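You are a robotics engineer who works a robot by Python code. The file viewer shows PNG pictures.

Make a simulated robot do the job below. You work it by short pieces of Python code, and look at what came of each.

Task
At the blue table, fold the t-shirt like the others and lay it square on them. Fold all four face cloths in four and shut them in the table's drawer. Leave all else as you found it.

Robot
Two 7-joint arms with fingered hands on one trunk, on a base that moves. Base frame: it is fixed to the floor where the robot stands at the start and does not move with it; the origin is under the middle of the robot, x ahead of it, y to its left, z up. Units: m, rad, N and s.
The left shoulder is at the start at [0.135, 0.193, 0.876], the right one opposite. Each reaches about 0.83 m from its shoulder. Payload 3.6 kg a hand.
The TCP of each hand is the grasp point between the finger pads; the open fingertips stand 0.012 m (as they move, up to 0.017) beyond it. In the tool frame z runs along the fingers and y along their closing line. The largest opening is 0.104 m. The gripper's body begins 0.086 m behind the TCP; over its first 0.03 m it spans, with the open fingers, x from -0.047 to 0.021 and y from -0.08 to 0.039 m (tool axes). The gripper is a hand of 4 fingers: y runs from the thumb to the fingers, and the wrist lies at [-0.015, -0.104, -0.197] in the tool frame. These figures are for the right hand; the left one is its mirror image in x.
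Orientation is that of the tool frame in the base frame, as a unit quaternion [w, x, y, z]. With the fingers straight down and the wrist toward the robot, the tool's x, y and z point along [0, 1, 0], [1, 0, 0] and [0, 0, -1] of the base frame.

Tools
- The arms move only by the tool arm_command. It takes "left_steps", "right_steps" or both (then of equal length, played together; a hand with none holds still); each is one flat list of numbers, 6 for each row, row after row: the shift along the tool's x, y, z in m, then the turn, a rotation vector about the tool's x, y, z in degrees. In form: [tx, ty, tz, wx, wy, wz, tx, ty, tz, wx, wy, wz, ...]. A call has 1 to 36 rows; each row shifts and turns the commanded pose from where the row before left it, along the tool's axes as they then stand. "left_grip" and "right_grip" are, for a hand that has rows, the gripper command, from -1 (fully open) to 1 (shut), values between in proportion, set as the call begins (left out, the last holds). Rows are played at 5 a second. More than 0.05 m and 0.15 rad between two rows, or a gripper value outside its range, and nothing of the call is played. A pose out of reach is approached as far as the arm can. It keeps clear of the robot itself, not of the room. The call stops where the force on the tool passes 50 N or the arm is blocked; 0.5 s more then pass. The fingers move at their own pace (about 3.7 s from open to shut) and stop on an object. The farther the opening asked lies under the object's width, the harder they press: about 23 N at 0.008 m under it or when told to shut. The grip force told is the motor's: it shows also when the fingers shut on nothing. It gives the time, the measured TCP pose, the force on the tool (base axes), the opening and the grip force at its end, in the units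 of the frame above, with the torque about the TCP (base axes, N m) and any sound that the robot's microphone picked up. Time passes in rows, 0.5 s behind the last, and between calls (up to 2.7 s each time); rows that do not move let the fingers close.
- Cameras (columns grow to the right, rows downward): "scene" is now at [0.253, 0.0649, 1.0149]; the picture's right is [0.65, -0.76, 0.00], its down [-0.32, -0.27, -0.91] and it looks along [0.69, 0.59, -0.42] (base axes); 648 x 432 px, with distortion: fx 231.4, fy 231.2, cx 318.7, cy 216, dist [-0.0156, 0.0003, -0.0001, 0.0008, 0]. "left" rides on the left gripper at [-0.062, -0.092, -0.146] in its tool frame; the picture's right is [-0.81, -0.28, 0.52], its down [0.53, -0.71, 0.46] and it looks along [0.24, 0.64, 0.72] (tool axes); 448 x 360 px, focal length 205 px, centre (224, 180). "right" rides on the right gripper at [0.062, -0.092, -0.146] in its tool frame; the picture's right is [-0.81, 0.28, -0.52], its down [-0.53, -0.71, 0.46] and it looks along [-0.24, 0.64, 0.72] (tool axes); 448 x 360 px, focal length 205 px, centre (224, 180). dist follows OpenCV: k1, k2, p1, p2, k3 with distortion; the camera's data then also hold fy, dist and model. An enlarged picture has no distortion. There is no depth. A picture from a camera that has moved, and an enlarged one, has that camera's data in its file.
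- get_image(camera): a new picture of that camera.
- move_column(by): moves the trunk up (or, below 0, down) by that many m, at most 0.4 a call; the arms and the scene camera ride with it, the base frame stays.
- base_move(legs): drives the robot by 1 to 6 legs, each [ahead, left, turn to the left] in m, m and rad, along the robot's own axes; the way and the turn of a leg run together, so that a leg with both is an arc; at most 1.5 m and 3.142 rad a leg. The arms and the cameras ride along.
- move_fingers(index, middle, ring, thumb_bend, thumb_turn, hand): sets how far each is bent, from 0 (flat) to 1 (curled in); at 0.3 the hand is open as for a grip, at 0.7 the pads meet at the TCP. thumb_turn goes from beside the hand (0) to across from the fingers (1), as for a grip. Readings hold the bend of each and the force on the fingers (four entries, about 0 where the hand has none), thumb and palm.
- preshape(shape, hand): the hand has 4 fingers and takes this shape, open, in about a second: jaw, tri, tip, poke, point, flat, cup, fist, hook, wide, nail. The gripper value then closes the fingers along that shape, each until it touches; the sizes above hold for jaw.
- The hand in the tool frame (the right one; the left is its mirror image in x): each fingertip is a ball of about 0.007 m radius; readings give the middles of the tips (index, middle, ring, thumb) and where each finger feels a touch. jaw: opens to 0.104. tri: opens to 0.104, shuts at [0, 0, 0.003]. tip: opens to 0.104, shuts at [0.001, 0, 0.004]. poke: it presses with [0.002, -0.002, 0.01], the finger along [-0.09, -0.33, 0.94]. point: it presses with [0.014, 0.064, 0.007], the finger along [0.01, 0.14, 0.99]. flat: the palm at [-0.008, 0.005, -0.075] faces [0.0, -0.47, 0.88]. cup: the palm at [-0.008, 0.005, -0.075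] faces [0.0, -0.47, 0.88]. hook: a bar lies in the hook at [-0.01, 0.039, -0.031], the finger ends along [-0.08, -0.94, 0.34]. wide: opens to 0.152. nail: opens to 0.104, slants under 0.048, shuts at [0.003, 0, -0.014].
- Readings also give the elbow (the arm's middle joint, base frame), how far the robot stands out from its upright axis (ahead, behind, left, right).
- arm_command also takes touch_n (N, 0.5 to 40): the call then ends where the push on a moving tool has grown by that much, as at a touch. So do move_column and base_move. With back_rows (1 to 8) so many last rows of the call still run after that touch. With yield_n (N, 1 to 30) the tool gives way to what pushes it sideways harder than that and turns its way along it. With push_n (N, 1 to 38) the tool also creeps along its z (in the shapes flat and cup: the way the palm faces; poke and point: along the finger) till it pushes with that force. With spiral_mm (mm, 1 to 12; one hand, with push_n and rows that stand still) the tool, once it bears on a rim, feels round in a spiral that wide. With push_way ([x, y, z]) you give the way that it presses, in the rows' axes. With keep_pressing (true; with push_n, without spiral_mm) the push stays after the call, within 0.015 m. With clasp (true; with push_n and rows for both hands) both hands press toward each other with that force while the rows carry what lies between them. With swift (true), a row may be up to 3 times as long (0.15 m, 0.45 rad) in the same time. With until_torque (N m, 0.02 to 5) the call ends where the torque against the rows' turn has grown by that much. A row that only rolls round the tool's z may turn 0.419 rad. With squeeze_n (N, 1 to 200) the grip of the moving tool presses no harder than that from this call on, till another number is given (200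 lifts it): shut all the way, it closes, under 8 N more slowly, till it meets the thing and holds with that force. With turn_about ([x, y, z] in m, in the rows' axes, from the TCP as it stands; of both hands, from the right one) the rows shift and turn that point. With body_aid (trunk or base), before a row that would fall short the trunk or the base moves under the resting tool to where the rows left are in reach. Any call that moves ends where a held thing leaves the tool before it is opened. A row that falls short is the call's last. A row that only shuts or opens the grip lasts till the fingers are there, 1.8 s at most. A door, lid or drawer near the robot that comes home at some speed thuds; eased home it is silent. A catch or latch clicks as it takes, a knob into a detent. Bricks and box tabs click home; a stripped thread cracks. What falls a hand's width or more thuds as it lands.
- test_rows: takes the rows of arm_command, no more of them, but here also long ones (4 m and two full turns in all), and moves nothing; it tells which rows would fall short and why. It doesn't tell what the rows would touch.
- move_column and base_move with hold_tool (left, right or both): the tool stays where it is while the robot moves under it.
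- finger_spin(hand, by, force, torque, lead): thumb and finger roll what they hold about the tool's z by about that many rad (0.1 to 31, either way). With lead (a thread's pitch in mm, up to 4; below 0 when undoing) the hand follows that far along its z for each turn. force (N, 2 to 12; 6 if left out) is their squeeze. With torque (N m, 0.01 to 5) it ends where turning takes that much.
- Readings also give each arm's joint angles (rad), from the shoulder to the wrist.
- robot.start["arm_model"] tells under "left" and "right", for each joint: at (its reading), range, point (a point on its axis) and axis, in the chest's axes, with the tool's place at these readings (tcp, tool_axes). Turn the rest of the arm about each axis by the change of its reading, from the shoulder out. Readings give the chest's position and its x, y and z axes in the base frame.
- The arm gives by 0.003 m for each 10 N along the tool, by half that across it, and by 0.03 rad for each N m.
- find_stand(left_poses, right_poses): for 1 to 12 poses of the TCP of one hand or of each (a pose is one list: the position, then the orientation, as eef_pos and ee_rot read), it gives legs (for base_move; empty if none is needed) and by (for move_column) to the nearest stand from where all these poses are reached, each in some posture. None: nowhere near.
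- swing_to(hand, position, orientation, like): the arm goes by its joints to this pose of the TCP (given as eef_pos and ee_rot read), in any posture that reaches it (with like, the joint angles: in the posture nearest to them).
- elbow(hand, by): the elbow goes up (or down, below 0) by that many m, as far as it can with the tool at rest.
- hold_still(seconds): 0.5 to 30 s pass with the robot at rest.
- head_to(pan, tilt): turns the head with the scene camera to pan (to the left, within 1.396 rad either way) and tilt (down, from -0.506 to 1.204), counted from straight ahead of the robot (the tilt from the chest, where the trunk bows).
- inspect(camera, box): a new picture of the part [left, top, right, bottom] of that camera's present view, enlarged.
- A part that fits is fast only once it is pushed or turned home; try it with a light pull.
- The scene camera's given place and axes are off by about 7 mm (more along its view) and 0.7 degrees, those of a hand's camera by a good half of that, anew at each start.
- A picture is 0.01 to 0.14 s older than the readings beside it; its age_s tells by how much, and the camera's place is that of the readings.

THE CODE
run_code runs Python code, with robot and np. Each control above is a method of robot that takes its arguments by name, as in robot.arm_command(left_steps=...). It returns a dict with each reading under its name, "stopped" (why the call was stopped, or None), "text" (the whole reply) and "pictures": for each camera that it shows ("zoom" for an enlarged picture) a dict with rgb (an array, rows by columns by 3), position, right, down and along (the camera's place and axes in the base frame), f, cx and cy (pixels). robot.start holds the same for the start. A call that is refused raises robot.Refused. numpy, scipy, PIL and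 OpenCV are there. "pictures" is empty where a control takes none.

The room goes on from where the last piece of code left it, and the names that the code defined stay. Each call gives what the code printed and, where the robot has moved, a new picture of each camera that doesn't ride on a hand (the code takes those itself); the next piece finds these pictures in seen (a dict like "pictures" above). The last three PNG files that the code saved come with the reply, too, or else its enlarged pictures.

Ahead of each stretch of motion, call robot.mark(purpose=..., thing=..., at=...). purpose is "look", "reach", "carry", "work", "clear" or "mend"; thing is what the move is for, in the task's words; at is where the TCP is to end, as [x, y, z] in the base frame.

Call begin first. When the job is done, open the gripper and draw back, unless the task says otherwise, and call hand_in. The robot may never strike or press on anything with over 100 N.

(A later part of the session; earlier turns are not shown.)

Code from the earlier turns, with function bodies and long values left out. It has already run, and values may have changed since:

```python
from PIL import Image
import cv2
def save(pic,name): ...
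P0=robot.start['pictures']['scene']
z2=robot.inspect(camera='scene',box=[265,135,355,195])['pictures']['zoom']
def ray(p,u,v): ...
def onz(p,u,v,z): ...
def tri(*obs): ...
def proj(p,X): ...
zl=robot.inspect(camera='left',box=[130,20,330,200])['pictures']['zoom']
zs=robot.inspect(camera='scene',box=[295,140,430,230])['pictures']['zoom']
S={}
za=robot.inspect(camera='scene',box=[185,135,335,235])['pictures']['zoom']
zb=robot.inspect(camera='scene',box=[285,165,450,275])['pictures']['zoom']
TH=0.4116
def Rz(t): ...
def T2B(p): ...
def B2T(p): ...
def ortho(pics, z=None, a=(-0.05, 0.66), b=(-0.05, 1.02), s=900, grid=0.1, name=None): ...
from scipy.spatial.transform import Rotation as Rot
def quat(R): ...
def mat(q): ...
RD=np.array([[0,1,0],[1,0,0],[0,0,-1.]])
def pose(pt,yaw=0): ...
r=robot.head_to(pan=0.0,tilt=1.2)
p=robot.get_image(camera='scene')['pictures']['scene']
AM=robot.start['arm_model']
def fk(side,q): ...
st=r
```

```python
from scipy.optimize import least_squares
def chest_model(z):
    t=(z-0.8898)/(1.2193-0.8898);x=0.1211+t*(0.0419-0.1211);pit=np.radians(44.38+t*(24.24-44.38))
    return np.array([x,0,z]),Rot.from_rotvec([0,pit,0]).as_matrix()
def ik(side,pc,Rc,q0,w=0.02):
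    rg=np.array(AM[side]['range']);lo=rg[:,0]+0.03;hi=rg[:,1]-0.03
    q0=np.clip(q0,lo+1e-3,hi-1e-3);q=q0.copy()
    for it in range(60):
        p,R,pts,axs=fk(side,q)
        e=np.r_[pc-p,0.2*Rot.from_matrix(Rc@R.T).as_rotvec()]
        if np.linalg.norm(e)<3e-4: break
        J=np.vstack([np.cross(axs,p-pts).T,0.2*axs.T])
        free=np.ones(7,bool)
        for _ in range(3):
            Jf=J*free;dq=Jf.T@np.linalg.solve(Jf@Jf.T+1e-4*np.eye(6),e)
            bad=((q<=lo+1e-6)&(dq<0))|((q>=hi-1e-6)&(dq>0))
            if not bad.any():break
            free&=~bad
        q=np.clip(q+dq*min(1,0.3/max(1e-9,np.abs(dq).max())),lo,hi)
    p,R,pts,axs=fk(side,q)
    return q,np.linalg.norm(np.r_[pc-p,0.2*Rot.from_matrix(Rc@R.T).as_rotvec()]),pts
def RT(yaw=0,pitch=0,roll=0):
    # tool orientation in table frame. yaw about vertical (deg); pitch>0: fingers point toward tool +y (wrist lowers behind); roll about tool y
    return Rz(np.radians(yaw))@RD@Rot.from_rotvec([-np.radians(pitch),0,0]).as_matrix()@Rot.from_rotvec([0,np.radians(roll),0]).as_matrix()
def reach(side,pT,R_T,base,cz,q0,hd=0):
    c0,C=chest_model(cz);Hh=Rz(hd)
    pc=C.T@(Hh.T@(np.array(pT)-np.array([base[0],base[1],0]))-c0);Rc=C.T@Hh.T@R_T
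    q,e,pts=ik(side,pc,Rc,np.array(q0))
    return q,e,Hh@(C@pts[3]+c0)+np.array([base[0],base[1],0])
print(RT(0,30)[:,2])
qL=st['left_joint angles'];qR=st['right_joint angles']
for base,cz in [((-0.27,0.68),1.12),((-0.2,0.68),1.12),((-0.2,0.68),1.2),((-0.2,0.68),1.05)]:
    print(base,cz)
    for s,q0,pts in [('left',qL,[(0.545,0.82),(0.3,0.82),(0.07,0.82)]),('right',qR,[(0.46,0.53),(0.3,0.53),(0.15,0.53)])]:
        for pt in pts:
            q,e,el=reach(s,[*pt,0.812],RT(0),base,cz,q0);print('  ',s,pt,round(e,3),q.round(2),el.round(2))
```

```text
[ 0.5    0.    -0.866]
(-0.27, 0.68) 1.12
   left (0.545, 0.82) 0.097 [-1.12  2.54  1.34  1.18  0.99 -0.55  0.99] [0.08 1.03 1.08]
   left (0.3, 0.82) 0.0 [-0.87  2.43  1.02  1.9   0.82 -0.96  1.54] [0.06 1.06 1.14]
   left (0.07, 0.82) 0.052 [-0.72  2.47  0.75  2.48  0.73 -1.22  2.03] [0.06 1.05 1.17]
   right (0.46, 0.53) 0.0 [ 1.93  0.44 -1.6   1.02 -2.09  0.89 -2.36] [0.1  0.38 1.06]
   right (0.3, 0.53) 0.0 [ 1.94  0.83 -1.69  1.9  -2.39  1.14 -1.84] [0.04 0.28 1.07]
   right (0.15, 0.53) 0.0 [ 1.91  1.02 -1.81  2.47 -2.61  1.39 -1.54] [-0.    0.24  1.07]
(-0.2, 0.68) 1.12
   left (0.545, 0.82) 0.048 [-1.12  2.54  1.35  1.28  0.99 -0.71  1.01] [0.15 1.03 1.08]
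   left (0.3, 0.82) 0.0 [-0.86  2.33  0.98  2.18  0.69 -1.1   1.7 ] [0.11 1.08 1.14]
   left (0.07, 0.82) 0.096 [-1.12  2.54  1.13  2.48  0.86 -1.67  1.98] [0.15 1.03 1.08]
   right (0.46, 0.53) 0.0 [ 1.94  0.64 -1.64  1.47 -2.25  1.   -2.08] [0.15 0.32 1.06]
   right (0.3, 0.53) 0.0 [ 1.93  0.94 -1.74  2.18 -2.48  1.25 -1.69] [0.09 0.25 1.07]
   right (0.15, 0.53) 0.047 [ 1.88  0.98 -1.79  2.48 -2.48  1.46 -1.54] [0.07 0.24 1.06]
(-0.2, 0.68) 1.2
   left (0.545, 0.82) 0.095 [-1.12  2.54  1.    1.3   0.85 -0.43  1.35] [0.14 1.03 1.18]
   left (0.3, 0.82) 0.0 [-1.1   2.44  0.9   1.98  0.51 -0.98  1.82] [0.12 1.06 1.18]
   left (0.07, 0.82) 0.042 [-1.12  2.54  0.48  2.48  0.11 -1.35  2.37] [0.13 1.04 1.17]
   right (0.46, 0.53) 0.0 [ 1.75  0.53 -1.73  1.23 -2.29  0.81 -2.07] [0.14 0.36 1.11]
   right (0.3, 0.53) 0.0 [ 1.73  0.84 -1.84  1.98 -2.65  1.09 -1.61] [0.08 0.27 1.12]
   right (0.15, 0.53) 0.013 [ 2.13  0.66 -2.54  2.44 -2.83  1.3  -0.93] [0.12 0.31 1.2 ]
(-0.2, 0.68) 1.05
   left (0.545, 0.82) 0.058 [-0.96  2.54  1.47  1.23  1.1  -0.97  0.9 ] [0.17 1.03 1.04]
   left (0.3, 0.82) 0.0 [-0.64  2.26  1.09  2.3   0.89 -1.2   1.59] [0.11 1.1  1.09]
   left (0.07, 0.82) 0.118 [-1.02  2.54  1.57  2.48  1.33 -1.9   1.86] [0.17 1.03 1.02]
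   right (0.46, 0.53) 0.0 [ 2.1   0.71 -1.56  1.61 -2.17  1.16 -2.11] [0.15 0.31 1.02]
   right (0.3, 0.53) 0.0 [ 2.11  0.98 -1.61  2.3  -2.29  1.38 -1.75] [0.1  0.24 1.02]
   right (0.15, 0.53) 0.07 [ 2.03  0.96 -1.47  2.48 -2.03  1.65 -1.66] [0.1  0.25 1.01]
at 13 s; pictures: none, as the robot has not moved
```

```python
ST={'r':r}
def upd(r):
    ST['r']=r
    if r.get('stopped'): print('STOPPED:',r['stopped'])
    return r
def baseT():
    x,y,h=ST['r']['robot x, y, heading'];p=B2T([x,y,0]);return np.array([p[0],p[1],h-TH])
def drive(a,b,h=0,**kw):
    x,y,hd=ST['r']['robot x, y, heading'];d=Rz(hd).T@(T2B([a,b,0])-np.array([x,y,0]));dh=TH+h-hd
    legs=[[float(d[0]),float(d[1]),0.0]]
    if abs(dh)>0.03: legs.append([0.0,0.0,float(dh)])
    r=upd(robot.base_move(legs=legs,**kw));print('base',baseT());return r
robot.mark(purpose='reach',thing='the t-shirt',at=[float(v) for v in T2B([0.3,0.7,1.16])])
r=drive(-0.24,0.68)
print(r['text'])
r=upd(robot.head_to(pan=0.0,tilt=0.8))
```

```text
base [-0.2427  0.6764 -0.0066]
t: 21.1
left_eef_pos: [0.3922, 1.2737, 1.264]
left_ee_rot: [0.0, 0.551, 0.834, 0.001]
left_contact_force: [0.1, 0.1, -0.1]
left_torque: [-0.01, -0.01, 0.0]
left_finger_gap: 0.1037
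left_gripper_force: 0.1
left_shape: jaw
left_bend: [0.3, 0.3, 0.3, 0.3, 0.97]
left_finger forces: [0.0, 0.0, 0.1, 0.0, 0.0, 0.0]
left_fingertips: [[-0.0057, 0.0576, 0.003], [0.0108, 0.0592, 0.0036], [0.0278, 0.0591, 0.0], [-0.0002, -0.059, 0.0017]]
left_joint angles: [-0.133, 1.541, 1.515, 1.866, 1.655, -1.871, 0.278]
left_elbow: [0.12, 1.226, 1.227]
right_eef_pos: [0.7427, 0.9687, 1.1646]
right_ee_rot: [0.0, 0.551, 0.834, 0.0]
right_contact_force: [0.2, 0.1, 0.1]
right_torque: [-0.02, 0.04, -0.01]
right_finger_gap: 0.1037
right_gripper_force: 0.1
right_shape: jaw
right_bend: [0.3, 0.3, 0.3, 0.3, 0.97]
right_finger forces: [0.0, 0.0, 0.0, 0.0, 0.0, 0.0]
right_fingertips: [[0.0058, 0.0575, 0.0031], [-0.0106, 0.0589, 0.0036], [-0.0283, 0.0588, -0.0013], [-0.0003, -0.0582, 0.0018]]
right_joint angles: [2.292, 0.309, -1.466, 1.627, -1.901, 1.585, -1.845]
right_elbow: [0.679, 0.632, 1.304]
trunk travel left (down, up): [-0.441, 0.095]
robot x, y, heading: [0.256, 0.7348, 0.405]
stands out: [0.62, 0.26, 0.57, 0.32]
chest position: [0.2917, 0.749, 1.2193]
chest axes: [[0.8384, 0.3584, -0.4107], [-0.393, 0.9195, 0.0002], [0.3777, 0.1612, 0.9118]]
head pan, tilt: [0.0, 1.201]
at 22 s; pictures: scene
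```

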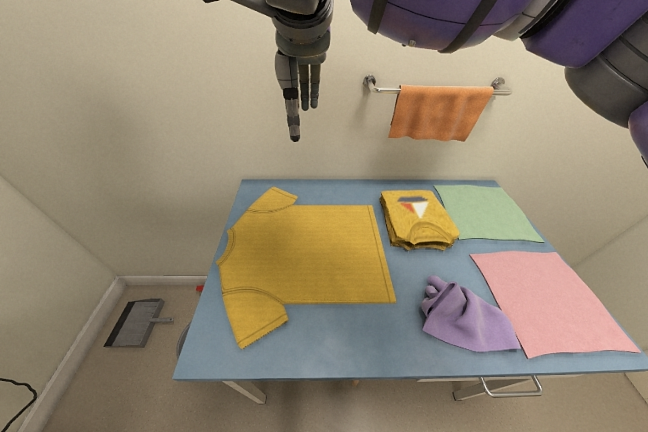

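```python
def cam(c='scene'): return robot.get_image(camera=c)['pictures'][c]
def zoom(box,c='scene'): return robot.inspect(camera=c,box=[int(v) for v in box])['pictures']['zoom']
P2=cam();print({k:v for k,v in P2.items() if k!='rgb'})
z_stack=zoom([365,180,475,260]); z_sh=zoom([195,175,465,355]); z_pu=zoom([400,265,540,360])
o=ortho([P2,z_sh,z_stack,z_pu],name='a.png');save(z_stack,'b.png');save(z_pu,'c.png')
```

```text
{'position': array([0.4057, 0.7981, 1.3265]), 'right': array([ 0.3927, -0.9197,  0.    ]), 'down': array([-0.6596, -0.2816, -0.6969]), 'along': array([ 0.6409,  0.2737, -0.7172]), 'f': 231.4, 'cx': 318.7, 'cy': 216.0, 'fy': 231.2, 'dist': array([-0.0156,  0.0003, -0.0001,  0.0008,  0.    ]), 'model': 'radial', 'age_s': 0.031}
at 22 s; pictures: a.png, b.png, c.png
```

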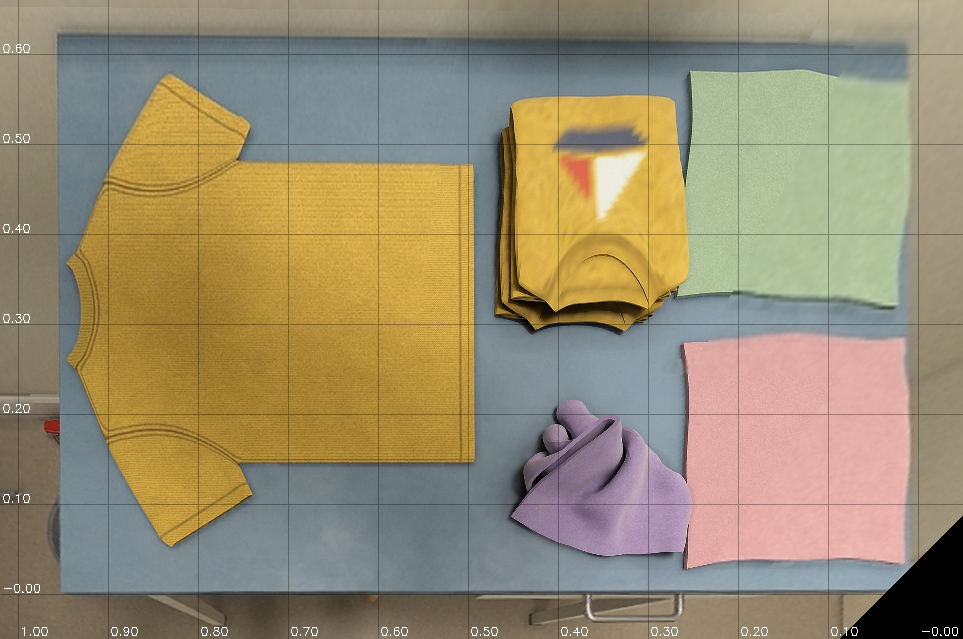

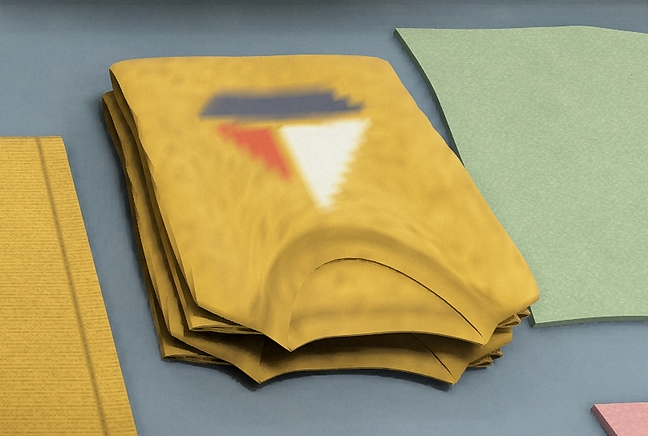

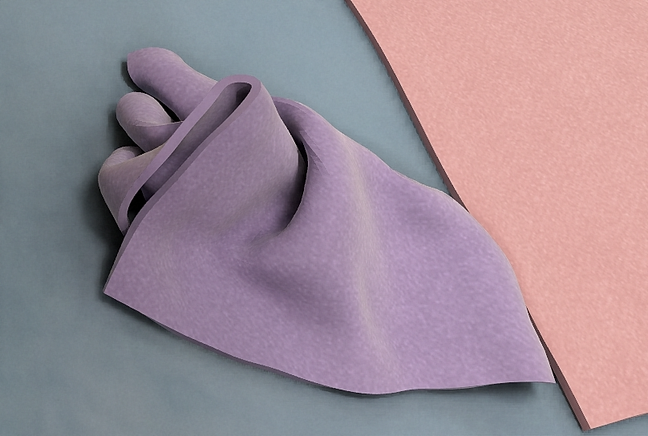

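```python
z_r=zoom([430,170,648,316]); z_f=zoom([265,75,370,145]); z_l=zoom([160,170,480,390])
save(z_r,'a.png');save(z_f,'b.png');save(z_l,'c.png')
def tipsB(r,s):
    return np.array(r[s+'_eef_pos'])+np.array(r[s+'_fingertips'])@mat(r[s+'_ee_rot']).T
print(proj(z_f,tipsB(ST['r'],'right')))
print(proj(P0,tipsB(robot.start,'left')),proj(P0,tipsB(robot.start,'right')))
```

```text
[[227.5351 209.802 ]
 [283.0072 209.638 ]
 [342.6152 192.5691]
 [229.0753 393.9082]]
[[196.8456 170.0297]
 [193.3478 168.6535]
 [188.2761 164.9392]
 [ 98.8964 185.8949]] [[513.8096 267.0201]
 [529.8535 271.9465]
 [550.0561 274.6379]
 [514.1228 326.9545]]
at 22 s; pictures: a.png, b.png, c.png
```

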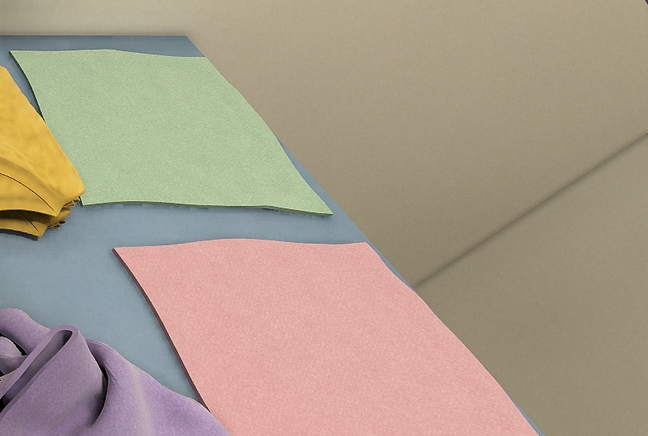

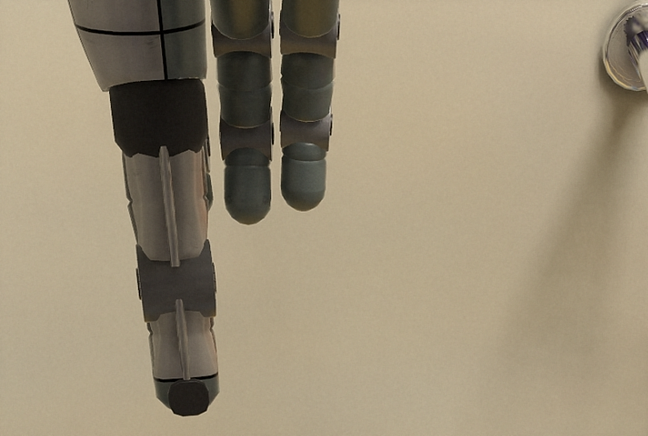

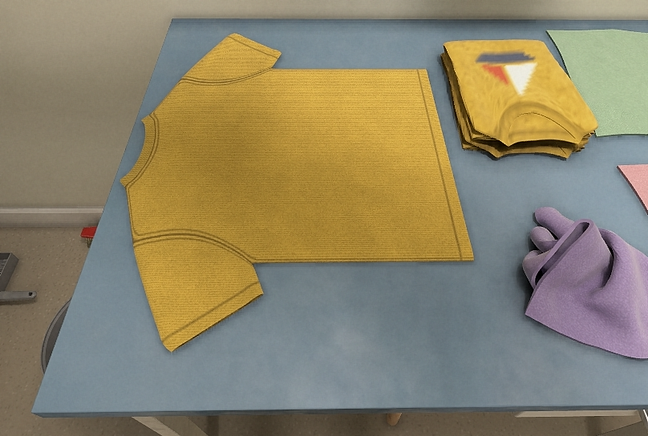

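```python
CAL={'scene':np.zeros(6),'left':np.zeros(6),'right':np.zeros(6)}
def corr(p,c):
    M=np.stack([p['right'],p['down'],p['along']],1).astype(float)
    u,_,vt=np.linalg.svd(M);M=u@vt
    q=dict(p);q['position']=np.array(p['position'])+M@c[3:];M2=M@Rot.from_rotvec(c[:3]).as_matrix()
    q['right'],q['down'],q['along']=M2.T;return q
OBS=dict(
 tFR=[(zs,577,367),(zb,538,389),(zl,344,30,'left')],tBR=[(zs,524,108),(zb,551,77),(z_r,187,36)],tFL=[(za,38,299),(z_l,32,412),(P0,108.5,181)],tBL=[(za,361,102),(z_l,172,18)],
 pinkFR=[(zs,545,330),(zb,526,361),(zl,318,35,'left')],pinkFL=[(zs,60,280),(zb,238,291),(z_pu,590,429),(zl,190,191,'left')],pinkBL=[(zs,168,167),(zb,299,158),(z_r,114,248),(zl,105,156,'left')],pinkBR=[(zs,523,192),(zb,533,203),(z_r,367,242)],
 greenFL=[(zs,176,151),(zb,303,134),(z_stack,535,323),(zl,89,153,'left')],greenFR=[(zs,510,178),(zb,526,184),(z_r,332,213),(zl,187,42,'left')],greenBR=[(zs,520,111),(zb,545,89),(z_r,205,57)],greenBL=[(zs,253,93),(zb,355,53),(z_r,10,50)],
 hemN=[(za,500,319),(z_l,473,260)],hemF=[(za,612,189),(z_l,427,69)],slN=[(za,163,295),(z_l,171,351)],slF=[(za,417,123),(z_l,235,33)],
 stTL=[(z2,243,120),(zb,192,27),(z_stack,110,66)],stColL=[(zb,170,105),(z_stack,292,351)],stColR=[(zb,255,121),(z_stack,482,344)],
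 )
KNOWN=[(z_f,247,203,tipsB(ST['r'],'right')[1]),(z_f,303,190,tipsB(ST['r'],'right')[2]),(z_f,187,386,tipsB(ST['r'],'right')[3]),(P0,503,326,tipsB(robot.start,'right')[3]),(P0,88,182,tipsB(robot.start,'left')[3])]
names=list(OBS)
def res(x):
    cs={'scene':x[:6],'left':x[6:12]};out=[x[:3]/0.008,x[3:6]/0.005,x[6:9]/0.005,x[9:12]/0.003]
    for i,n in enumerate(names):
        Xp=x[12+3*i:15+3*i]
        for o in OBS[n]:
            p=corr(o[0],cs[o[3] if len(o)>3 else 'scene']);out.append((proj(p,Xp)[0]-o[1:3])/max(0.7,p['f']*0.0015))
    for p,u,v,Xp in KNOWN:
        p=corr(p,cs['scene']);out.append((proj(p,Xp)[0]-[u,v])/max(2.0,p['f']*0.003))
    return np.concatenate(out)
x0=np.r_[np.zeros(12),np.concatenate([tri(*[o[:3] for o in OBS[n]])[0] for n in names])]
sol=least_squares(res,x0,loss='soft_l1');x=sol.x
print(np.degrees(x[:3]),x[3:6],np.degrees(x[6:9]),x[9:12],np.sqrt(np.mean(sol.fun**2)));print(sol.fun[12:].round(1))
for i,n in enumerate(names): print(n,B2T(x[12+3*i:15+3*i]))
```

```text
[-0.1688  1.0325 -0.0283] [ 0.0038  0.0001 -0.0001] [-0.3639  0.2635  0.0262] [-0.0002  0.0052  0.0033] 0.5346794980989495
[-0.3 -0.6  0.8  1.9 -0.3  0.2  0.1 -0.3  0.   0.1 -0.1  0.1  0.2  1.3
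  0.  -0.2 -0.9 -1.3 -0.1  0.1  0.  -0.1  0.3  0.5 -0.7 -0.3 -0.1 -0.3
  0.5 -0.4  0.   0.4  0.1  0.  -0.2  0.6  0.3  0.1 -0.3 -0.  -0.2  0.3
 -0.1 -0.4  0.2 -0.2  0.1 -0.2 -0.2  0.4 -0.2 -1.  -0.1  0.4  0.  -0.4
  0.8  0.3 -0.3  0.1  0.1 -0.   0.  -0.1  0.2 -0.1 -0.6  0.5  0.4 -0.2
  0.2 -0.2 -0.1 -0.2  0.6 -0.2 -0.2  0.4 -0.9  0.6  0.3 -0.4  0.4 -0.5
 -0.2  0.3  1.  -0.2 -0.2  0.2  0.  -0.  -0.   0.  -0.5  1.  -0.3 -0.1
  0.5 -0.5  0.6 -0.7 -0.2  0.4 -0.1  0.1  0.  -0.1 -0.5  0.2  0.3 -0.7
  0.1  0.5 -0.  -0.7 -0.   1.3]
tFR [ 0.0009 -0.0197  0.7989]
tBR [ 0.6135 -0.0233  0.7998]
tFL [0.0039 0.9399 0.7984]
tBL [0.6255 0.937  0.7977]
pinkFR [ 0.0283 -0.0067  0.8042]
pinkFL [0.0217 0.2422 0.8059]
pinkBL [0.2735 0.2428 0.8051]
pinkBR [ 0.2761 -0.0067  0.8074]
greenFL [0.3263 0.2498 0.8057]
greenFR [0.3124 0.0011 0.8068]
greenBR [ 0.5631 -0.0157  0.8052]
greenBL [0.5778 0.2313 0.8047]
hemN [0.1432 0.4799 0.8046]
hemF [0.4697 0.476  0.807 ]
slN [0.0513 0.8158 0.8079]
slF [0.5713 0.81   0.8041]
stTL [0.5011 0.4472 0.8375]
stColL [0.2868 0.402  0.8344]
stColR [0.2946 0.3016 0.8291]
at 22 s; pictures: none, as the robot has not moved
```

```python
CAL['scene']=x[:6].copy();CAL['left']=x[6:12].copy()*0.7
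TO=T2B([0.001,-0.020,0]);TH=0.4076;ZT=0.799
def cam(c='scene'): return corr(robot.get_image(camera=c)['pictures'][c],CAL[c])
def zoom(box,c='scene'): return corr(robot.inspect(camera=c,box=[int(v) for v in box])['pictures']['zoom'],CAL[c])
def boxfor(p,a,b,z=(0.8,0.85),m=4):
    pts=T2B([[aa,bb,zz] for aa in a for bb in b for zz in z]);uv=proj(p,pts);H,W=p['rgb'].shape[:2]
    return [max(0,uv[:,0].min()-m),max(0,uv[:,1].min()-m),min(W,uv[:,0].max()+m),min(H,uv[:,1].max()+m)]
def look(a,b,z=None,s=None,name='a.png',raw='b.png',grid=0.05):
    p=cam();zz=zoom(boxfor(p,a,b));s=s or min(900/(b[1]-b[0]),750/(a[1]-a[0]))
    ortho([p,zz],z=z,a=a,b=b,s=s,grid=grid,name=name)
    if raw: save(zz,raw)
    return zz
zz=look((0.0,0.62),(0.44,1.0),z=0.805,raw=None)
zz=look((0.24,0.58),(0.24,0.54),z=0.836,name='b.png',raw=None)
ortho([corr(z2,CAL['scene']),corr(zb,CAL['scene'])],z=0.836,a=(0.24,0.58),b=(0.24,0.54),s=2200,grid=0.05,name='c.png');print(baseT())
```

```text
[-0.2465  0.6954 -0.0006]
at 22 s; pictures: a.png, b.png, c.png
```

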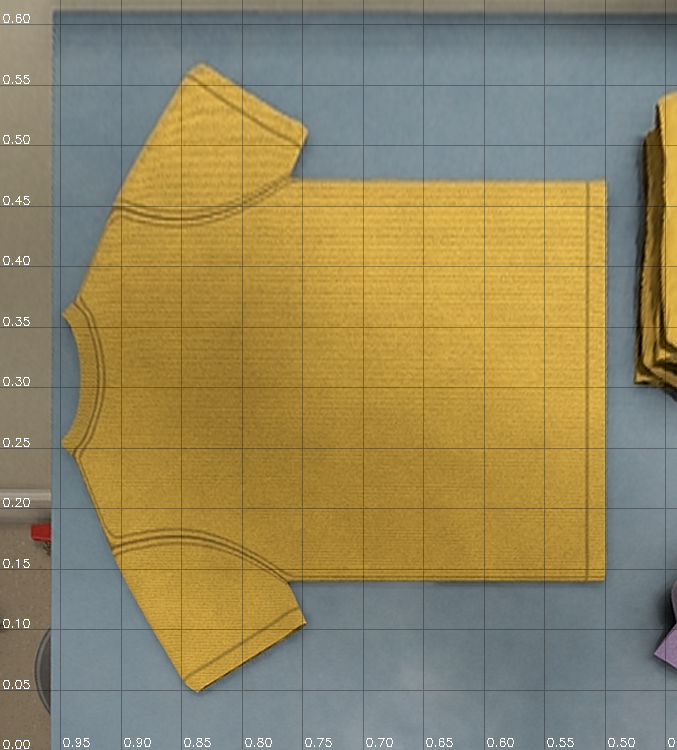

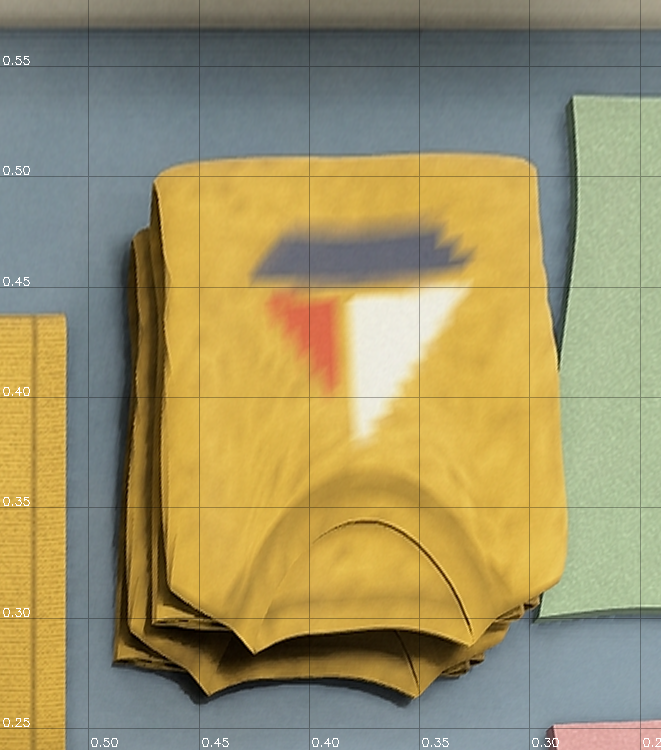

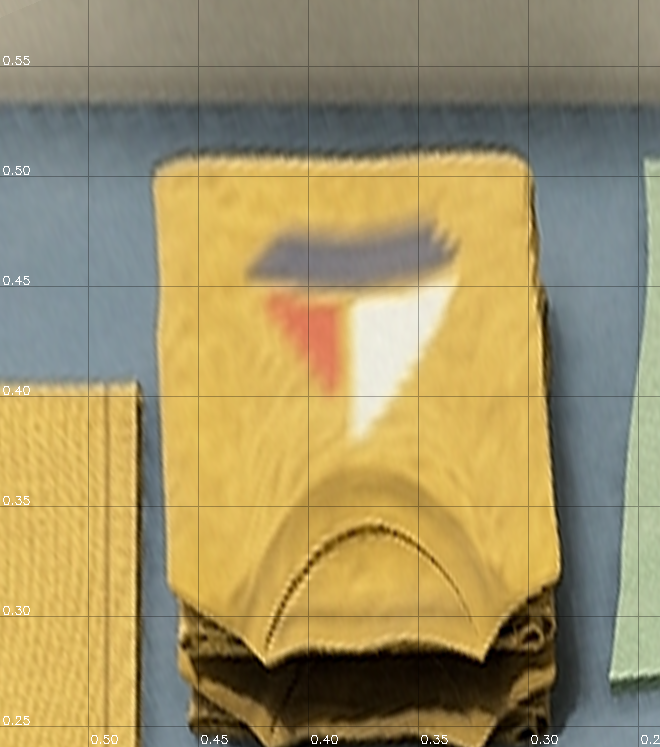

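```python
from scipy.interpolate import CubicSpline, PchipInterpolator
from scipy.spatial.transform import Slerp
MIR=np.array([1,1,-1,1,-1,-1,-1.])
def cur(s):
    r=ST['r'];return B2T(r[s+'_eef_pos']),Rz(TH).T@mat(r[s+'_ee_rot'])
def tipsT(s): return B2T(tipsB(ST['r'],s))
def G(gap): return float(np.clip(1-gap/0.052,-1,1))
def path(s,wps,n,ease=True,start=None):
    # wps: list of (p,R[,t]) in table frame; returns n poses after the start
    p0,R0=start or cur(s);Ps=[p0];Rs=[R0];ts=[0]
    for w in wps:
        R=Rs[-1] if w[1] is None else w[1]
        d=max(np.linalg.norm(np.array(w[0])-Ps[-1]),0.25*Rot.from_matrix(Rs[-1].T@R).magnitude(),1e-4)
        ts.append(w[2] if len(w)>2 else ts[-1]+d);Ps.append(np.array(w[0],float));Rs.append(R)
    ts=np.array(ts,float)/ts[-1];u=np.arange(1,n+1)/n
    if ease: u=u-0.6*np.sin(2*np.pi*u)/(2*np.pi)
    u=np.clip(u,0,1)
    P=PchipInterpolator(ts,np.array(Ps))(u);Rr=Slerp(ts,Rot.from_matrix(Rs))(u).as_matrix()
    return list(zip(P,Rr))
def rows(s,poses,start=None):
    p,R=start or cur(s);out=[]
    for p2,R2 in poses:
        d=R.T@(p2-p);w=Rot.from_matrix(R.T@R2).as_rotvec()
        out+=[*map(float,d),*map(float,np.degrees(w))];p,R=p2,R2
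    return out
def okrows(rw,v=0.048,w=8.3):
    a=np.array(rw).reshape(-1,6);return np.linalg.norm(a[:,:3],axis=1).max()<=v and np.linalg.norm(a[:,3:],axis=1).max()<=w
def plan(L=None,R=None,n=None,v=0.04,ease=True):
    for nn in ([n] if n else range(1,37)):
        kw={}
        if L is not None: kw['left_steps']=rows('left',path('left',L,nn,ease))
        if R is not None: kw['right_steps']=rows('right',path('right',R,nn,ease))
        if n or all(okrows(k,v) for k in kw.values()): return kw
    return kw
def show(sides=('left','right')):
    r=ST['r']
    for s in sides:
        p,R=cur(s);print(s,'p',p,'z',R[:,2].round(2),'y',R[:,1].round(2),'F',(Rz(TH).T@np.array(r[s+'_contact_force'])).round(1),'gap',r[s+'_finger_gap'],'gf',r[s+'_gripper_force'],'ff',r[s+'_finger forces'],'q',np.round(r[s+'_joint angles'],2))
    extra=[l for l in r['text'].split('\n') if not l.startswith(('left_','right_','trunk','robot x','stands','chest','head pan'))]
    print(extra)
def go(L=None,R=None,n=None,v=0.04,ease=True,lg=None,rg=None,quiet=False,**kw):
    k=plan(L,R,n,v,ease)
    if lg is not None:k['left_grip']=lg
    if rg is not None:k['right_grip']=rg
    r=upd(robot.arm_command(**k,**kw))
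    if not quiet: show([s for s,w in (('left',L),('right',R)) if w is not None])
    return r
def test(L=None,R=None,n=None,v=0.04):
    r=robot.test_rows(**plan(L,R,n,v));print(r['text'])
def mark(purpose,thing,pT): robot.mark(purpose=purpose,thing=thing,at=[float(v) for v in T2B(pT)])
def swing(s,pT,R_T,like=None):
    kw={} if like is None else dict(like=[float(v) for v in like])
    r=upd(robot.swing_to(hand=s,position=[float(v) for v in T2B(pT)],orientation=quat(Rz(TH)@R_T),**kw));show([s]);return r
qR=np.array(ST['r']['right_joint angles']);qLm=qR*MIR
for base,cz in [((-0.2465,0.695),1.05),((-0.21,0.695),1.1),((-0.2,0.695),1.13)]:
    print(base,cz)
    for s,q0,pts in [('left',qLm,[(0.53,0.82,0.812,0),(0.4,0.82,0.93,10),(0.26,0.82,0.82,30)]),('right',qR,[(0.44,0.53,0.812,0),(0.35,0.53,0.82,30)])]:
        for pt in pts:
            q,e,el=reach(s,pt[:3],RT(0,pt[3]),base,cz,q0);print('  ',s,pt,round(e,3),q.round(2),el.round(2));q0=q
```

```text
(-0.2465, 0.695) 1.05
   left (0.53, 0.82, 0.812, 0) 0.0 [ 1.91  0.22 -0.97  0.79  0.72 -1.16  0.47] [0.16 0.93 0.97]
   left (0.4, 0.82, 0.93, 10) 0.0 [ 1.84  0.59 -0.9   1.8   0.69 -1.6   0.86] [0.12 1.04 0.97]
   left (0.26, 0.82, 0.82, 30) 0.004 [ 1.34  0.88 -1.14  2.48 -0.08 -1.54  1.3 ] [0.01 1.11 0.88]
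   right (0.44, 0.53, 0.812, 0) 0.0 [ 2.1   0.68 -1.55  1.47 -2.13  1.11 -2.22] [0.11 0.33 1.02]
   right (0.35, 0.53, 0.82, 30) 0.035 [ 2.49  0.88 -2.21  2.18 -2.83  1.19 -1.31] [0.06 0.28 1.09]
(-0.21, 0.695) 1.1
   left (0.53, 0.82, 0.812, 0) 0.0 [ 1.69  0.28 -0.89  0.99  0.6  -1.18  0.54] [0.16 0.95 0.98]
   left (0.4, 0.82, 0.93, 10) 0.0 [ 1.58  0.6  -0.82  1.93  0.56 -1.62  0.87] [0.12 1.05 0.97]
   left (0.26, 0.82, 0.82, 30) 0.0 [ 0.99  0.86 -1.06  2.48 -0.32 -1.45  1.27] [-0.02  1.11  0.89]
   right (0.44, 0.53, 0.812, 0) 0.0 [ 1.98  0.72 -1.62  1.57 -2.23  1.05 -2.09] [0.13 0.32 1.05]
   right (0.35, 0.53, 0.82, 30) 0.037 [ 2.54  0.55 -2.54  2.18 -2.83  1.24 -0.9 ] [0.14 0.35 1.18]
(-0.2, 0.695) 1.13
   left (0.53, 0.82, 0.812, 0) 0.0 [ 1.6   0.27 -0.9   0.97  0.57 -1.12  0.54] [0.16 0.95 0.99]
   left (0.4, 0.82, 0.93, 10) 0.0 [ 1.48  0.61 -0.83  1.95  0.51 -1.57  0.88] [0.11 1.05 0.98]
   left (0.26, 0.82, 0.82, 30) 0.0 [ 0.86  0.85 -1.06  2.42 -0.41 -1.37  1.3 ] [-0.03  1.11  0.91]
   right (0.44, 0.53, 0.812, 0) 0.0 [ 1.91  0.71 -1.66  1.56 -2.28  0.99 -2.05] [0.13 0.32 1.07]
   right (0.35, 0.53, 0.82, 30) 0.044 [ 2.42  0.5  -2.54  2.13 -2.83  1.28 -0.87] [0.15 0.37 1.19]
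at 22 s; pictures: none, as the robot has not moved
```

```python
import itertools
pr,Rr_,ptsr,_=fk('right',qR);Mm=np.diag([1,-1,1.]);best=[]
for sg in itertools.product([1,-1],repeat=7):
    pl,Rl,ptsl,_=fk('left',qR*np.array(sg))
    best.append((np.linalg.norm(pl-Mm@pr)+np.linalg.norm(ptsl-ptsr@Mm)+np.linalg.norm(Rl-Mm@Rr_@np.diag([-1,1,1])),sg))
best.sort();print(best[:3]);MIR=np.array(best[0][1],float)
rng=np.random.default_rng(0)
def sols(side,pT,R_T,base,cz,n=40,hd=0):
    rg=np.array(AM[side]['range']);out=[]
    for i in range(n):
        q,e,el=reach(side,pT,R_T,base,cz,rng.uniform(rg[:,0],rg[:,1]),hd)
        if e<1e-3: out.append((round(float(np.minimum(q-rg[:,0],rg[:,1]-q).min()),2),q.round(2),el.round(2)))
    out.sort(key=lambda t:-t[0]);return out
for o in sols('right',[0.35,0.53,0.82],RT(0,0),(-0.2465,0.695),1.08)[:14]:print(o)
print()
for o in sols('left',[0.35,0.82,0.82],RT(0,0),(-0.2465,0.695),1.08)[:14]:print(o)
```

```text
[(np.float64(0.0006058816378783512), (1, 1, 1, 1, 1, 1, 1)), (np.float64(0.8526437908048538), (1, -1, -1, -1, 1, -1, -1)), (np.float64(1.0024791755832831), (1, -1, -1, 1, -1, 1, -1))]
(0.55, array([ 1.53,  0.74, -0.93,  1.87,  0.69, -1.46,  0.88]), array([0.06, 0.31, 0.94]))
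(0.47, array([ 1.66,  0.8 , -1.1 ,  1.87, -2.39,  1.39, -2.18]), array([0.06, 0.3 , 0.97]))
(0.44, array([ 1.58,  0.77, -1.  ,  1.87, -2.43,  1.43, -2.23]), array([0.06, 0.3 , 0.95]))
(0.35, array([ 1.44,  0.68, -0.79,  1.87, -2.51,  1.52, -2.34]), array([0.05, 0.32, 0.92]))
(0.33, array([ 1.24,  0.45, -0.45,  1.87,  0.41, -1.68,  0.53]), array([0.04, 0.38, 0.86]))
(0.31, array([ 2.53,  0.73, -2.25,  1.87,  1.01, -0.86,  1.43]), array([0.08, 0.31, 1.14]))
(0.23, array([ 1.13, -0.06,  0.01,  1.87, -0.06, -1.78, -0.02]), array([0.03, 0.52, 0.82]))
(0.23, array([ 1.13,  0.1 , -0.13,  1.87,  0.09, -1.78,  0.15]), array([0.04, 0.47, 0.82]))
(0.04, array([ 1.17, -0.36,  0.26,  1.87,  2.81,  1.71,  2.79]), array([0.03, 0.6 , 0.84]))
(0.04, array([ 1.17, -0.37,  0.27,  1.87,  2.8 ,  1.71,  2.79]), array([0.03, 0.61, 0.84]))
(0.03, array([-0.47,  2.54,  0.66,  1.87,  1.03, -0.71,  1.57]), array([0.09, 0.34, 1.18]))
(0.03, array([ 2.7 ,  0.57, -2.53,  1.87,  1.03, -0.67,  1.6 ]), array([0.09, 0.35, 1.19]))
(0.03, array([ 1.19,  0.34, -0.33,  1.87, -2.83,  1.72, -2.73]), array([0.04, 0.41, 0.84]))
(0.03, array([-1.12,  2.29,  1.56,  1.87,  0.88, -1.19,  1.16]), array([0.07, 0.29, 1.04]))

(0.66, array([ 1.9 ,  0.75, -1.42,  1.86,  0.81, -1.32,  1.16]), array([0.09, 1.08, 1.01]))
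(0.66, array([ 2.23,  0.73, -1.85,  1.86,  0.93, -1.12,  1.35]), array([0.1 , 1.07, 1.08]))
(0.66, array([ 2.06,  0.75, -1.63,  1.86,  0.87, -1.22,  1.25]), array([0.09, 1.08, 1.05]))
(0.64, array([ 2.22,  0.73, -1.84,  1.86, -2.22,  1.12, -1.8 ]), array([0.1 , 1.07, 1.08]))
(0.63, array([ 1.8 ,  0.73, -1.29,  1.86,  0.76, -1.38,  1.1 ]), array([0.08, 1.07, 0.99]))
(0.57, array([ 2.34,  0.7 , -2.  ,  1.86, -2.18,  1.04, -1.73]), array([0.1 , 1.07, 1.11]))
(0.48, array([ 2.41,  0.67, -2.09,  1.86,  0.98, -0.99,  1.45]), array([0.1 , 1.06, 1.12]))
(0.46, array([ 2.42,  0.66, -2.11,  1.86,  0.99, -0.98,  1.46]), array([0.1 , 1.06, 1.13]))
(0.42, array([ 2.45,  0.65, -2.15,  1.86, -2.15,  0.95, -1.66]), array([0.1 , 1.06, 1.13]))
(0.27, array([ 1.23,  0.3 , -0.44,  1.86,  0.28, -1.73,  0.5 ]), array([0.05, 0.97, 0.85]))
(0.25, array([ 2.57,  0.58, -2.32,  1.86,  1.03, -0.84,  1.57]), array([0.1 , 1.04, 1.16]))
(0.25, array([ 1.2 ,  0.22, -0.37,  1.86,  0.2 , -1.76,  0.42]), array([0.05, 0.95, 0.84]))
(0.24, array([ 1.18,  0.18, -0.32,  1.86,  0.16, -1.77,  0.36]), array([0.05, 0.93, 0.83]))
(0.23, array([ 1.12, -0.17, -0.03,  1.86, -0.17, -1.76, -0.02]), array([0.03, 0.83, 0.82]))
at 22 s; pictures: none, as the robot has not moved
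```

```python
QN=np.array([1.95,0.72,-1.45,1.8,0.82,-1.3,1.15])
def fkT(side,q,base,cz,hd=0):
    c0,C=chest_model(cz);p,R,pts,_=fk(side,q);B=np.array([base[0],base[1],0])
    return B+Rz(hd)@(c0+C@p),Rz(hd)@C@R,B+(c0+pts@C.T)@Rz(hd).T
base=baseT()[:2]
for s,tp in (('right',[0.36,0.54,0.92]),('left',[0.47,0.83,0.92])):
    p0,R0=cur(s);q0,e,_=reach(s,p0-[0,0,0.16],R0,base,1.06,ST['r'][s+'_joint angles'])
    q1,e1,el=reach(s,tp,RT(0),base,1.06,QN);print(s,q0.round(2),q1.round(2),e,e1)
    for t in np.linspace(0,1,7):
        p,R,pts=fkT(s,q0+(q1-q0)*t,base,1.06);print('  ',p.round(2),R[:,2].round(2),pts[3].round(2),pts[5].round(2))
```

```text
right [ 2.44  0.34 -1.4   1.79 -1.9   1.68 -1.74] [ 2.15  0.8  -1.34  1.83  1.07 -1.45  1.01] 0.00018602640499962062 2.3683477166604737e-06
   [0.29 0.72 1.  ] [ 0.  0. -1.] [0.14 0.42 1.14] [0.19 0.7  1.2 ]
   [0.22 0.82 1.02] [-0.41  0.68 -0.6 ] [0.14 0.4  1.12] [0.21 0.67 1.19]
   [0.21 0.87 1.14] [-0.27  0.93  0.25] [0.13 0.38 1.11] [0.22 0.65 1.18]
   [0.31 0.82 1.22] [0.47 0.62 0.63] [0.12 0.36 1.09] [0.23 0.62 1.16]
   [0.42 0.72 1.18] [0.98 0.13 0.11] [0.11 0.34 1.08] [0.24 0.59 1.15]
   [0.45 0.61 1.05] [ 0.72 -0.09 -0.68] [0.1  0.32 1.06] [0.25 0.56 1.13]
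   [0.36 0.54 0.92] [ 0.  0. -1.] [0.09 0.3  1.05] [0.26 0.53 1.12]
left [ 0.    1.48  1.66  1.93  1.7  -1.97  0.3 ] [ 2.18  0.5  -1.36  1.25  1.08 -1.3   0.75] 0.0001750812151080382 7.484624385579907e-05
   [0.09 1.14 1.1 ] [ 0.  0. -1.] [-0.15  1.2   1.05] [-0.01  1.15  1.3 ]
   [0.13 1.17 1.04] [ 0.01 -0.28 -0.96] [-0.15  1.2   1.  ] [0.02 1.22 1.23]
   [0.2  1.16 0.96] [-0.01 -0.5  -0.86] [-0.11  1.18  0.94] [0.09 1.24 1.14]
   [0.28 1.08 0.9 ] [-0.08 -0.61 -0.79] [-0.04  1.15  0.92] [0.2  1.19 1.07]
   [0.36 0.97 0.88] [-0.17 -0.56 -0.81] [0.03 1.11 0.93] [0.29 1.09 1.06]
   [0.42 0.87 0.88] [-0.17 -0.35 -0.92] [0.1  1.06 0.98] [0.35 0.95 1.08]
   [0.47 0.83 0.92] [ 0.  0. -1.] [0.14 1.01 1.06] [0.37 0.84 1.12]
at 22 s; pictures: none, as the robot has not moved
```

```python
mark('reach','the t-shirt',[0.36,0.55,0.93])
r=upd(robot.move_column(by=-0.155));print(r['chest position'],r['chest axes']);show()
try:
    swing('right',[0.36,0.56,0.95],RT(0),like=[2.15,0.8,-1.45,1.85,1.0,-1.45,1.1])
except robot.Refused as e: print('ref',e)
```

```text
[0.3196, 0.7612, 1.0687] [[0.7536, 0.3224, -0.5728], [-0.3933, 0.9194, 0.0001], [0.5267, 0.2252, 0.8197]]
left p [0.0922 1.1365 1.1098] z [ 0.  0. -1.] y [ 1. -0.  0.] F [ 0.1 -0.  -0.1] gap 0.1037 gf 0.0 ff [0.0, 0.0, 0.0, 0.0, 0.1, 0.0] q [ 0.59  1.48  1.09  1.92  1.65 -1.99  0.29]
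right p [0.293  0.7179 1.0107] z [ 0.  0. -1.] y [ 1. -0.  0.] F [-0.4 -0.2 -0.1] gap 0.1037 gf 0.1 ff [0.0, 0.1, 0.0, 0.1, 0.0, 0.0] q [ 2.43  0.33 -1.38  1.74 -1.94  1.68 -1.78]
['t: 24.8']
right p [0.3603 0.5604 0.9502] z [-0. -0. -1.] y [ 1. -0. -0.] F [-0.1  0.3 -0.2] gap 0.1038 gf 0.1 ff [0.1, 0.0, 0.0, 0.1, 0.1, 0.0] q [ 2.24  0.71 -1.36  1.75  1.11 -1.47  1.01]
['t: 29.5']
at 29 s; pictures: scene
```

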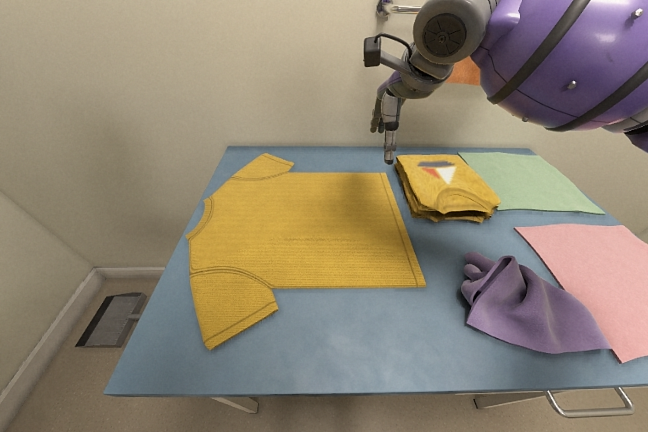

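```python
mark('reach','the t-shirt',[0.535,0.82,0.83])
try:
    swing('left',[0.46,0.83,0.95],RT(0),like=[2.15,0.55,-1.4,1.3,1.05,-1.3,0.8])
    Lp=[([0.532,0.820,0.845],RT(0))];Rp=[([0.438,0.545,0.845],RT(0))]
    test(Lp,Rp,n=10)
    r=go(Lp,Rp,n=10,lg=G(0.042),rg=G(0.042))
    print(r['left_fingertips'],r['right_fingertips'],r['left_bend'])
    Image.fromarray(np.hstack([cam('left')['rgb'],cam('right')['rgb']]).astype(np.uint8)).save('a.png')
except robot.Refused as e: print('ref',e)
```

```text
left p [0.4596 0.8304 0.9501] z [ 0. -0. -1.] y [ 1. -0.  0.] F [-0.1  0.1 -0.1] gap 0.1037 gf 0.1 ff [0.0, 0.1, 0.0, 0.0, 0.0, 0.0] q [ 2.21  0.5  -1.31  1.23  1.08 -1.34  0.72]
['t: 33.6']
every row is in reach
left fingertips at the last pose, as now bent (base frame): [[0.977, 1.176, 0.842], [0.971, 1.192, 0.841], [0.965, 1.207, 0.845], [0.867, 1.134, 0.843]]
right fingertips at the last pose, as now bent (base frame): [[0.995, 0.896, 0.842], [1.003, 0.881, 0.841], [1.01, 0.866, 0.845], [0.89, 0.844, 0.843]]
left p [0.532  0.8209 0.8447] z [ 0.  0. -1.] y [ 1. -0.  0.] F [0.  0.1 0. ] gap 0.042 gf 0.0 ff [0.0, 0.1, 0.0, 0.0, 0.0, 0.0] q [ 2.08  0.2  -1.31  0.6   1.04 -1.03  0.46]
right p [0.4381 0.545  0.8445] z [-0. -0. -1.] y [ 1. -0. -0.] F [-0.2 -0.   0.1] gap 0.0418 gf 0.0 ff [0.1, 0.0, 0.0, 0.0, 0.1, 0.1] q [ 2.04  0.6  -1.4   1.4   0.97 -1.2   0.86]
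['t: 36.0', "left joints allow a turn about the tool's z of: [0.349, -0.349]", "right joints allow a turn about the tool's z of: [1.396, -1.396]"]
[[-0.0066, 0.0283, 0.0037], [0.0108, 0.0277, 0.0034], [0.0275, 0.0289, -0.0014], [0.0, -0.0287, 0.0029]] [[0.0057, 0.0283, 0.0041], [-0.011, 0.0282, 0.0037], [-0.0261, 0.0291, -0.0002], [-0.0001, -0.0292, 0.0025]] [0.54, 0.54, 0.54, 0.54, 1.0]
at 36 s; pictures: scene, a.png
```

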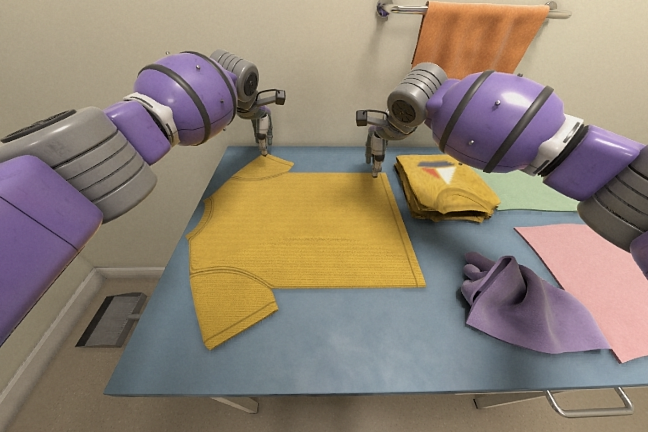

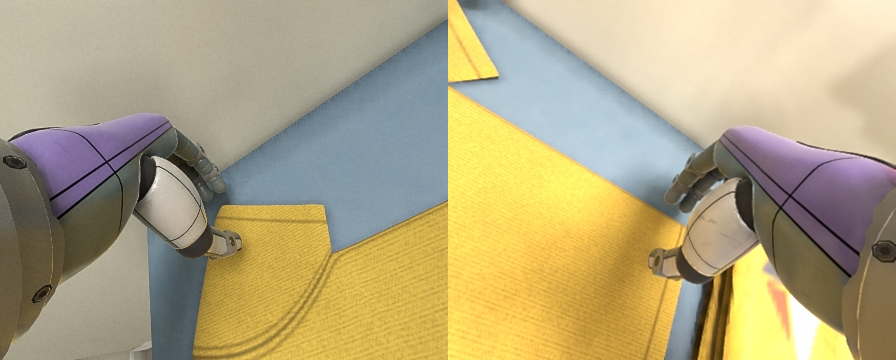

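```python
def handview(s,z=0.805,half=0.09,c=None,sc=3000):
    p=cam(s);pc,_=cur(s)
    if c is not None: pc=np.array(c)
    a=(pc[0]-half,pc[0]+half);b=(pc[1]-half,pc[1]+half)
    o=ortho([p],z=z,a=a,b=b,s=sc,grid=0.02)
    for t in tipsT(s): cv2.circle(o,(int((b[1]-t[1])*sc),int((a[1]-t[0])*sc)),int(0.007*sc),(255,0,0),1)
    return o
def hs(*ims,name='a.png'):
    h=max(i.shape[0] for i in ims);Image.fromarray(np.hstack([np.pad(np.asarray(i).astype(np.uint8),((0,h-i.shape[0]),(0,0),(0,0))) for i in ims])).save(name)
hs(handview('left'),handview('right'))
```

```text
at 36 s; pictures: a.png
```

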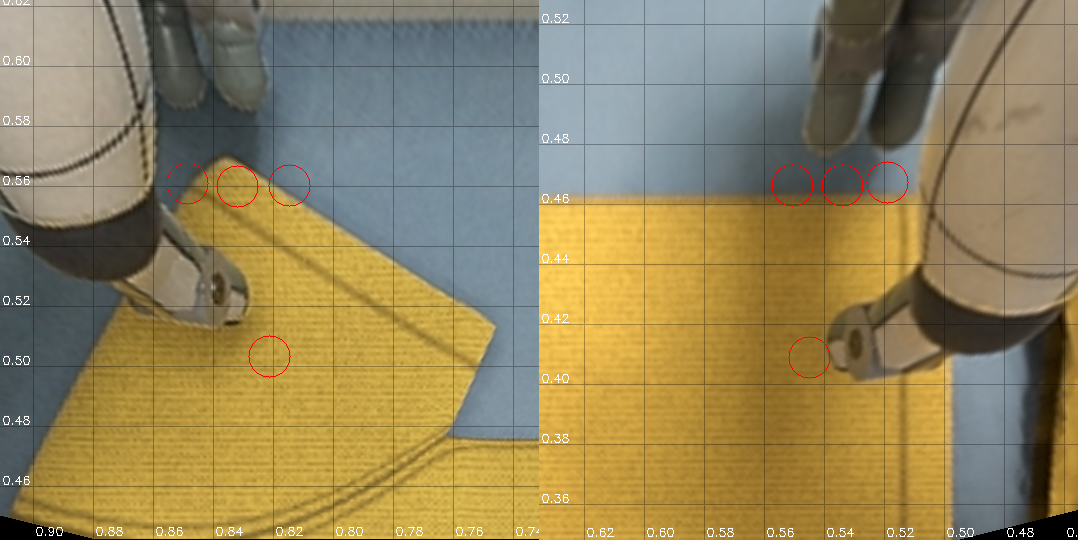

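```python
r=go([([0.527,0.825,0.818],RT(0))],[([0.434,0.538,0.818],RT(0))],n=4)
r=upd(robot.arm_command(left_steps=[0.]*6*5,right_steps=[0.]*6*5,push_n=6));show()
print(tipsT('left'),tipsT('right'))
cl,cr=cam('left'),cam('right');RD1=dict(ST['r'])
zL=zoom([150,130,330,275],'left');zR=zoom([118,130,298,275],'right')
hs(zL['rgb'],zR['rgb'])
```

```text
left p [0.5266 0.8243 0.8182] z [ 0.    0.01 -1.  ] y [ 1. -0.  0.] F [ 0.3  0.1 -0.1] gap 0.042 gf 0.0 ff [0.0, 0.1, 0.0, 0.0, 0.0, 0.0] q [ 2.03  0.23 -1.31  0.67  1.01 -1.01  0.5 ]
right p [0.4341 0.5376 0.818 ] z [ 0. -0. -1.] y [1.   0.01 0.  ] F [ 0.  -0.2  0. ] gap 0.0418 gf 0.1 ff [0.0, 0.1, 0.0, 0.0, 0.1, 0.0] q [ 1.99  0.62 -1.4   1.42  0.94 -1.15  0.86]
['t: 37.3', "left joints allow a turn about the tool's z of: [0.349, -0.524]", "right joints allow a turn about the tool's z of: [1.571, -1.396]"]
left p [0.5266 0.824  0.813 ] z [ 0.  0. -1.] y [1.   0.01 0.  ] F [0.3 0.1 7. ] gap 0.0405 gf 0.1 ff [0.0, 0.0, 0.1, 0.0, 0.1, 0.0] q [ 2.02  0.22 -1.31  0.65  1.   -1.    0.5 ]
right p [0.4339 0.538  0.8131] z [ 0.  0. -1.] y [1.   0.01 0.  ] F [-0.3 -0.6  6.1] gap 0.0426 gf 0.0 ff [0.0, 0.0, 0.0, 0.1, 0.0, 0.0] q [ 1.98  0.62 -1.4   1.41  0.93 -1.14  0.86]
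['t: 38.7', "left joints allow a turn about the tool's z of: [0.349, -0.524]", "right joints allow a turn about the tool's z of: [1.571, -1.396]"]
[[0.5549 0.8176 0.8093]
 [0.5542 0.835  0.8096]
 [0.5553 0.8517 0.8145]
 [0.4979 0.8239 0.8101]] [[0.4622 0.5439 0.809 ]
 [0.4622 0.5272 0.8094]
 [0.4631 0.5121 0.8133]
 [0.4047 0.5377 0.8106]]
at 39 s; pictures: scene, a.png
```

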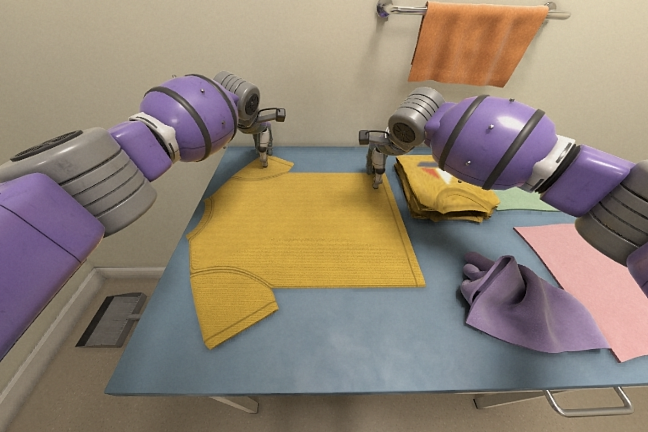

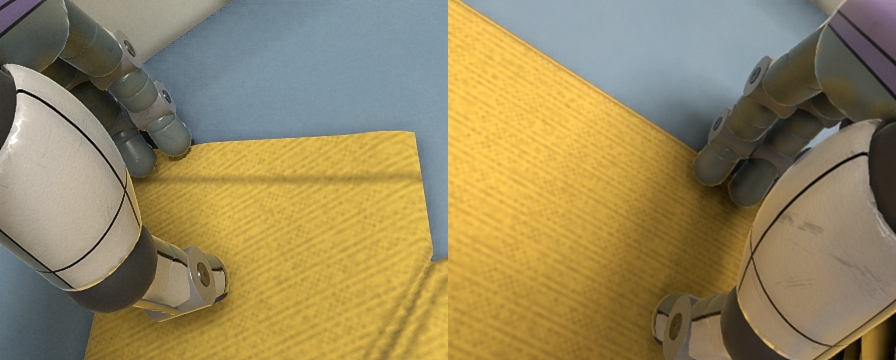

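```python
mark('work','the t-shirt',[0.507,0.824,0.813])
st_=[0,-0.0025,0,0,0,0]*8+[0.]*6*3
r=upd(robot.arm_command(left_steps=st_,right_steps=st_,left_grip=1,right_grip=1,push_n=6));show()
def hz(sides=('left','right'),name='a.png'):
    hs(*[zoom([150,130,330,275] if s=='left' else [118,130,298,275],s)['rgb'] for s in sides],name=name)
hz()
```

```text
left p [0.5066 0.824  0.8133] z [ 0.  0. -1.] y [1.   0.01 0.  ] F [0.5 0.1 6.5] gap 0.0 gf 23.3 ff [0.1, 0.0, 0.0, 0.0, 0.0, 0.0] q [ 2.    0.33 -1.32  0.88  0.95 -1.06  0.63]
right p [0.4138 0.5385 0.8142] z [ 0.  0. -1.] y [1.   0.01 0.  ] F [-0.1  0.2  6.5] gap 0.0 gf 22.8 ff [0.0, 0.1, 0.0, 0.1, 0.1, 0.1] q [ 1.97  0.67 -1.4   1.52  0.9  -1.17  0.92]
['t: 41.4', "left joints allow a turn about the tool's z of: [0.698, -0.698]", "right joints allow a turn about the tool's z of: [1.745, -1.571]"]
at 41 s; pictures: scene, a.png
```

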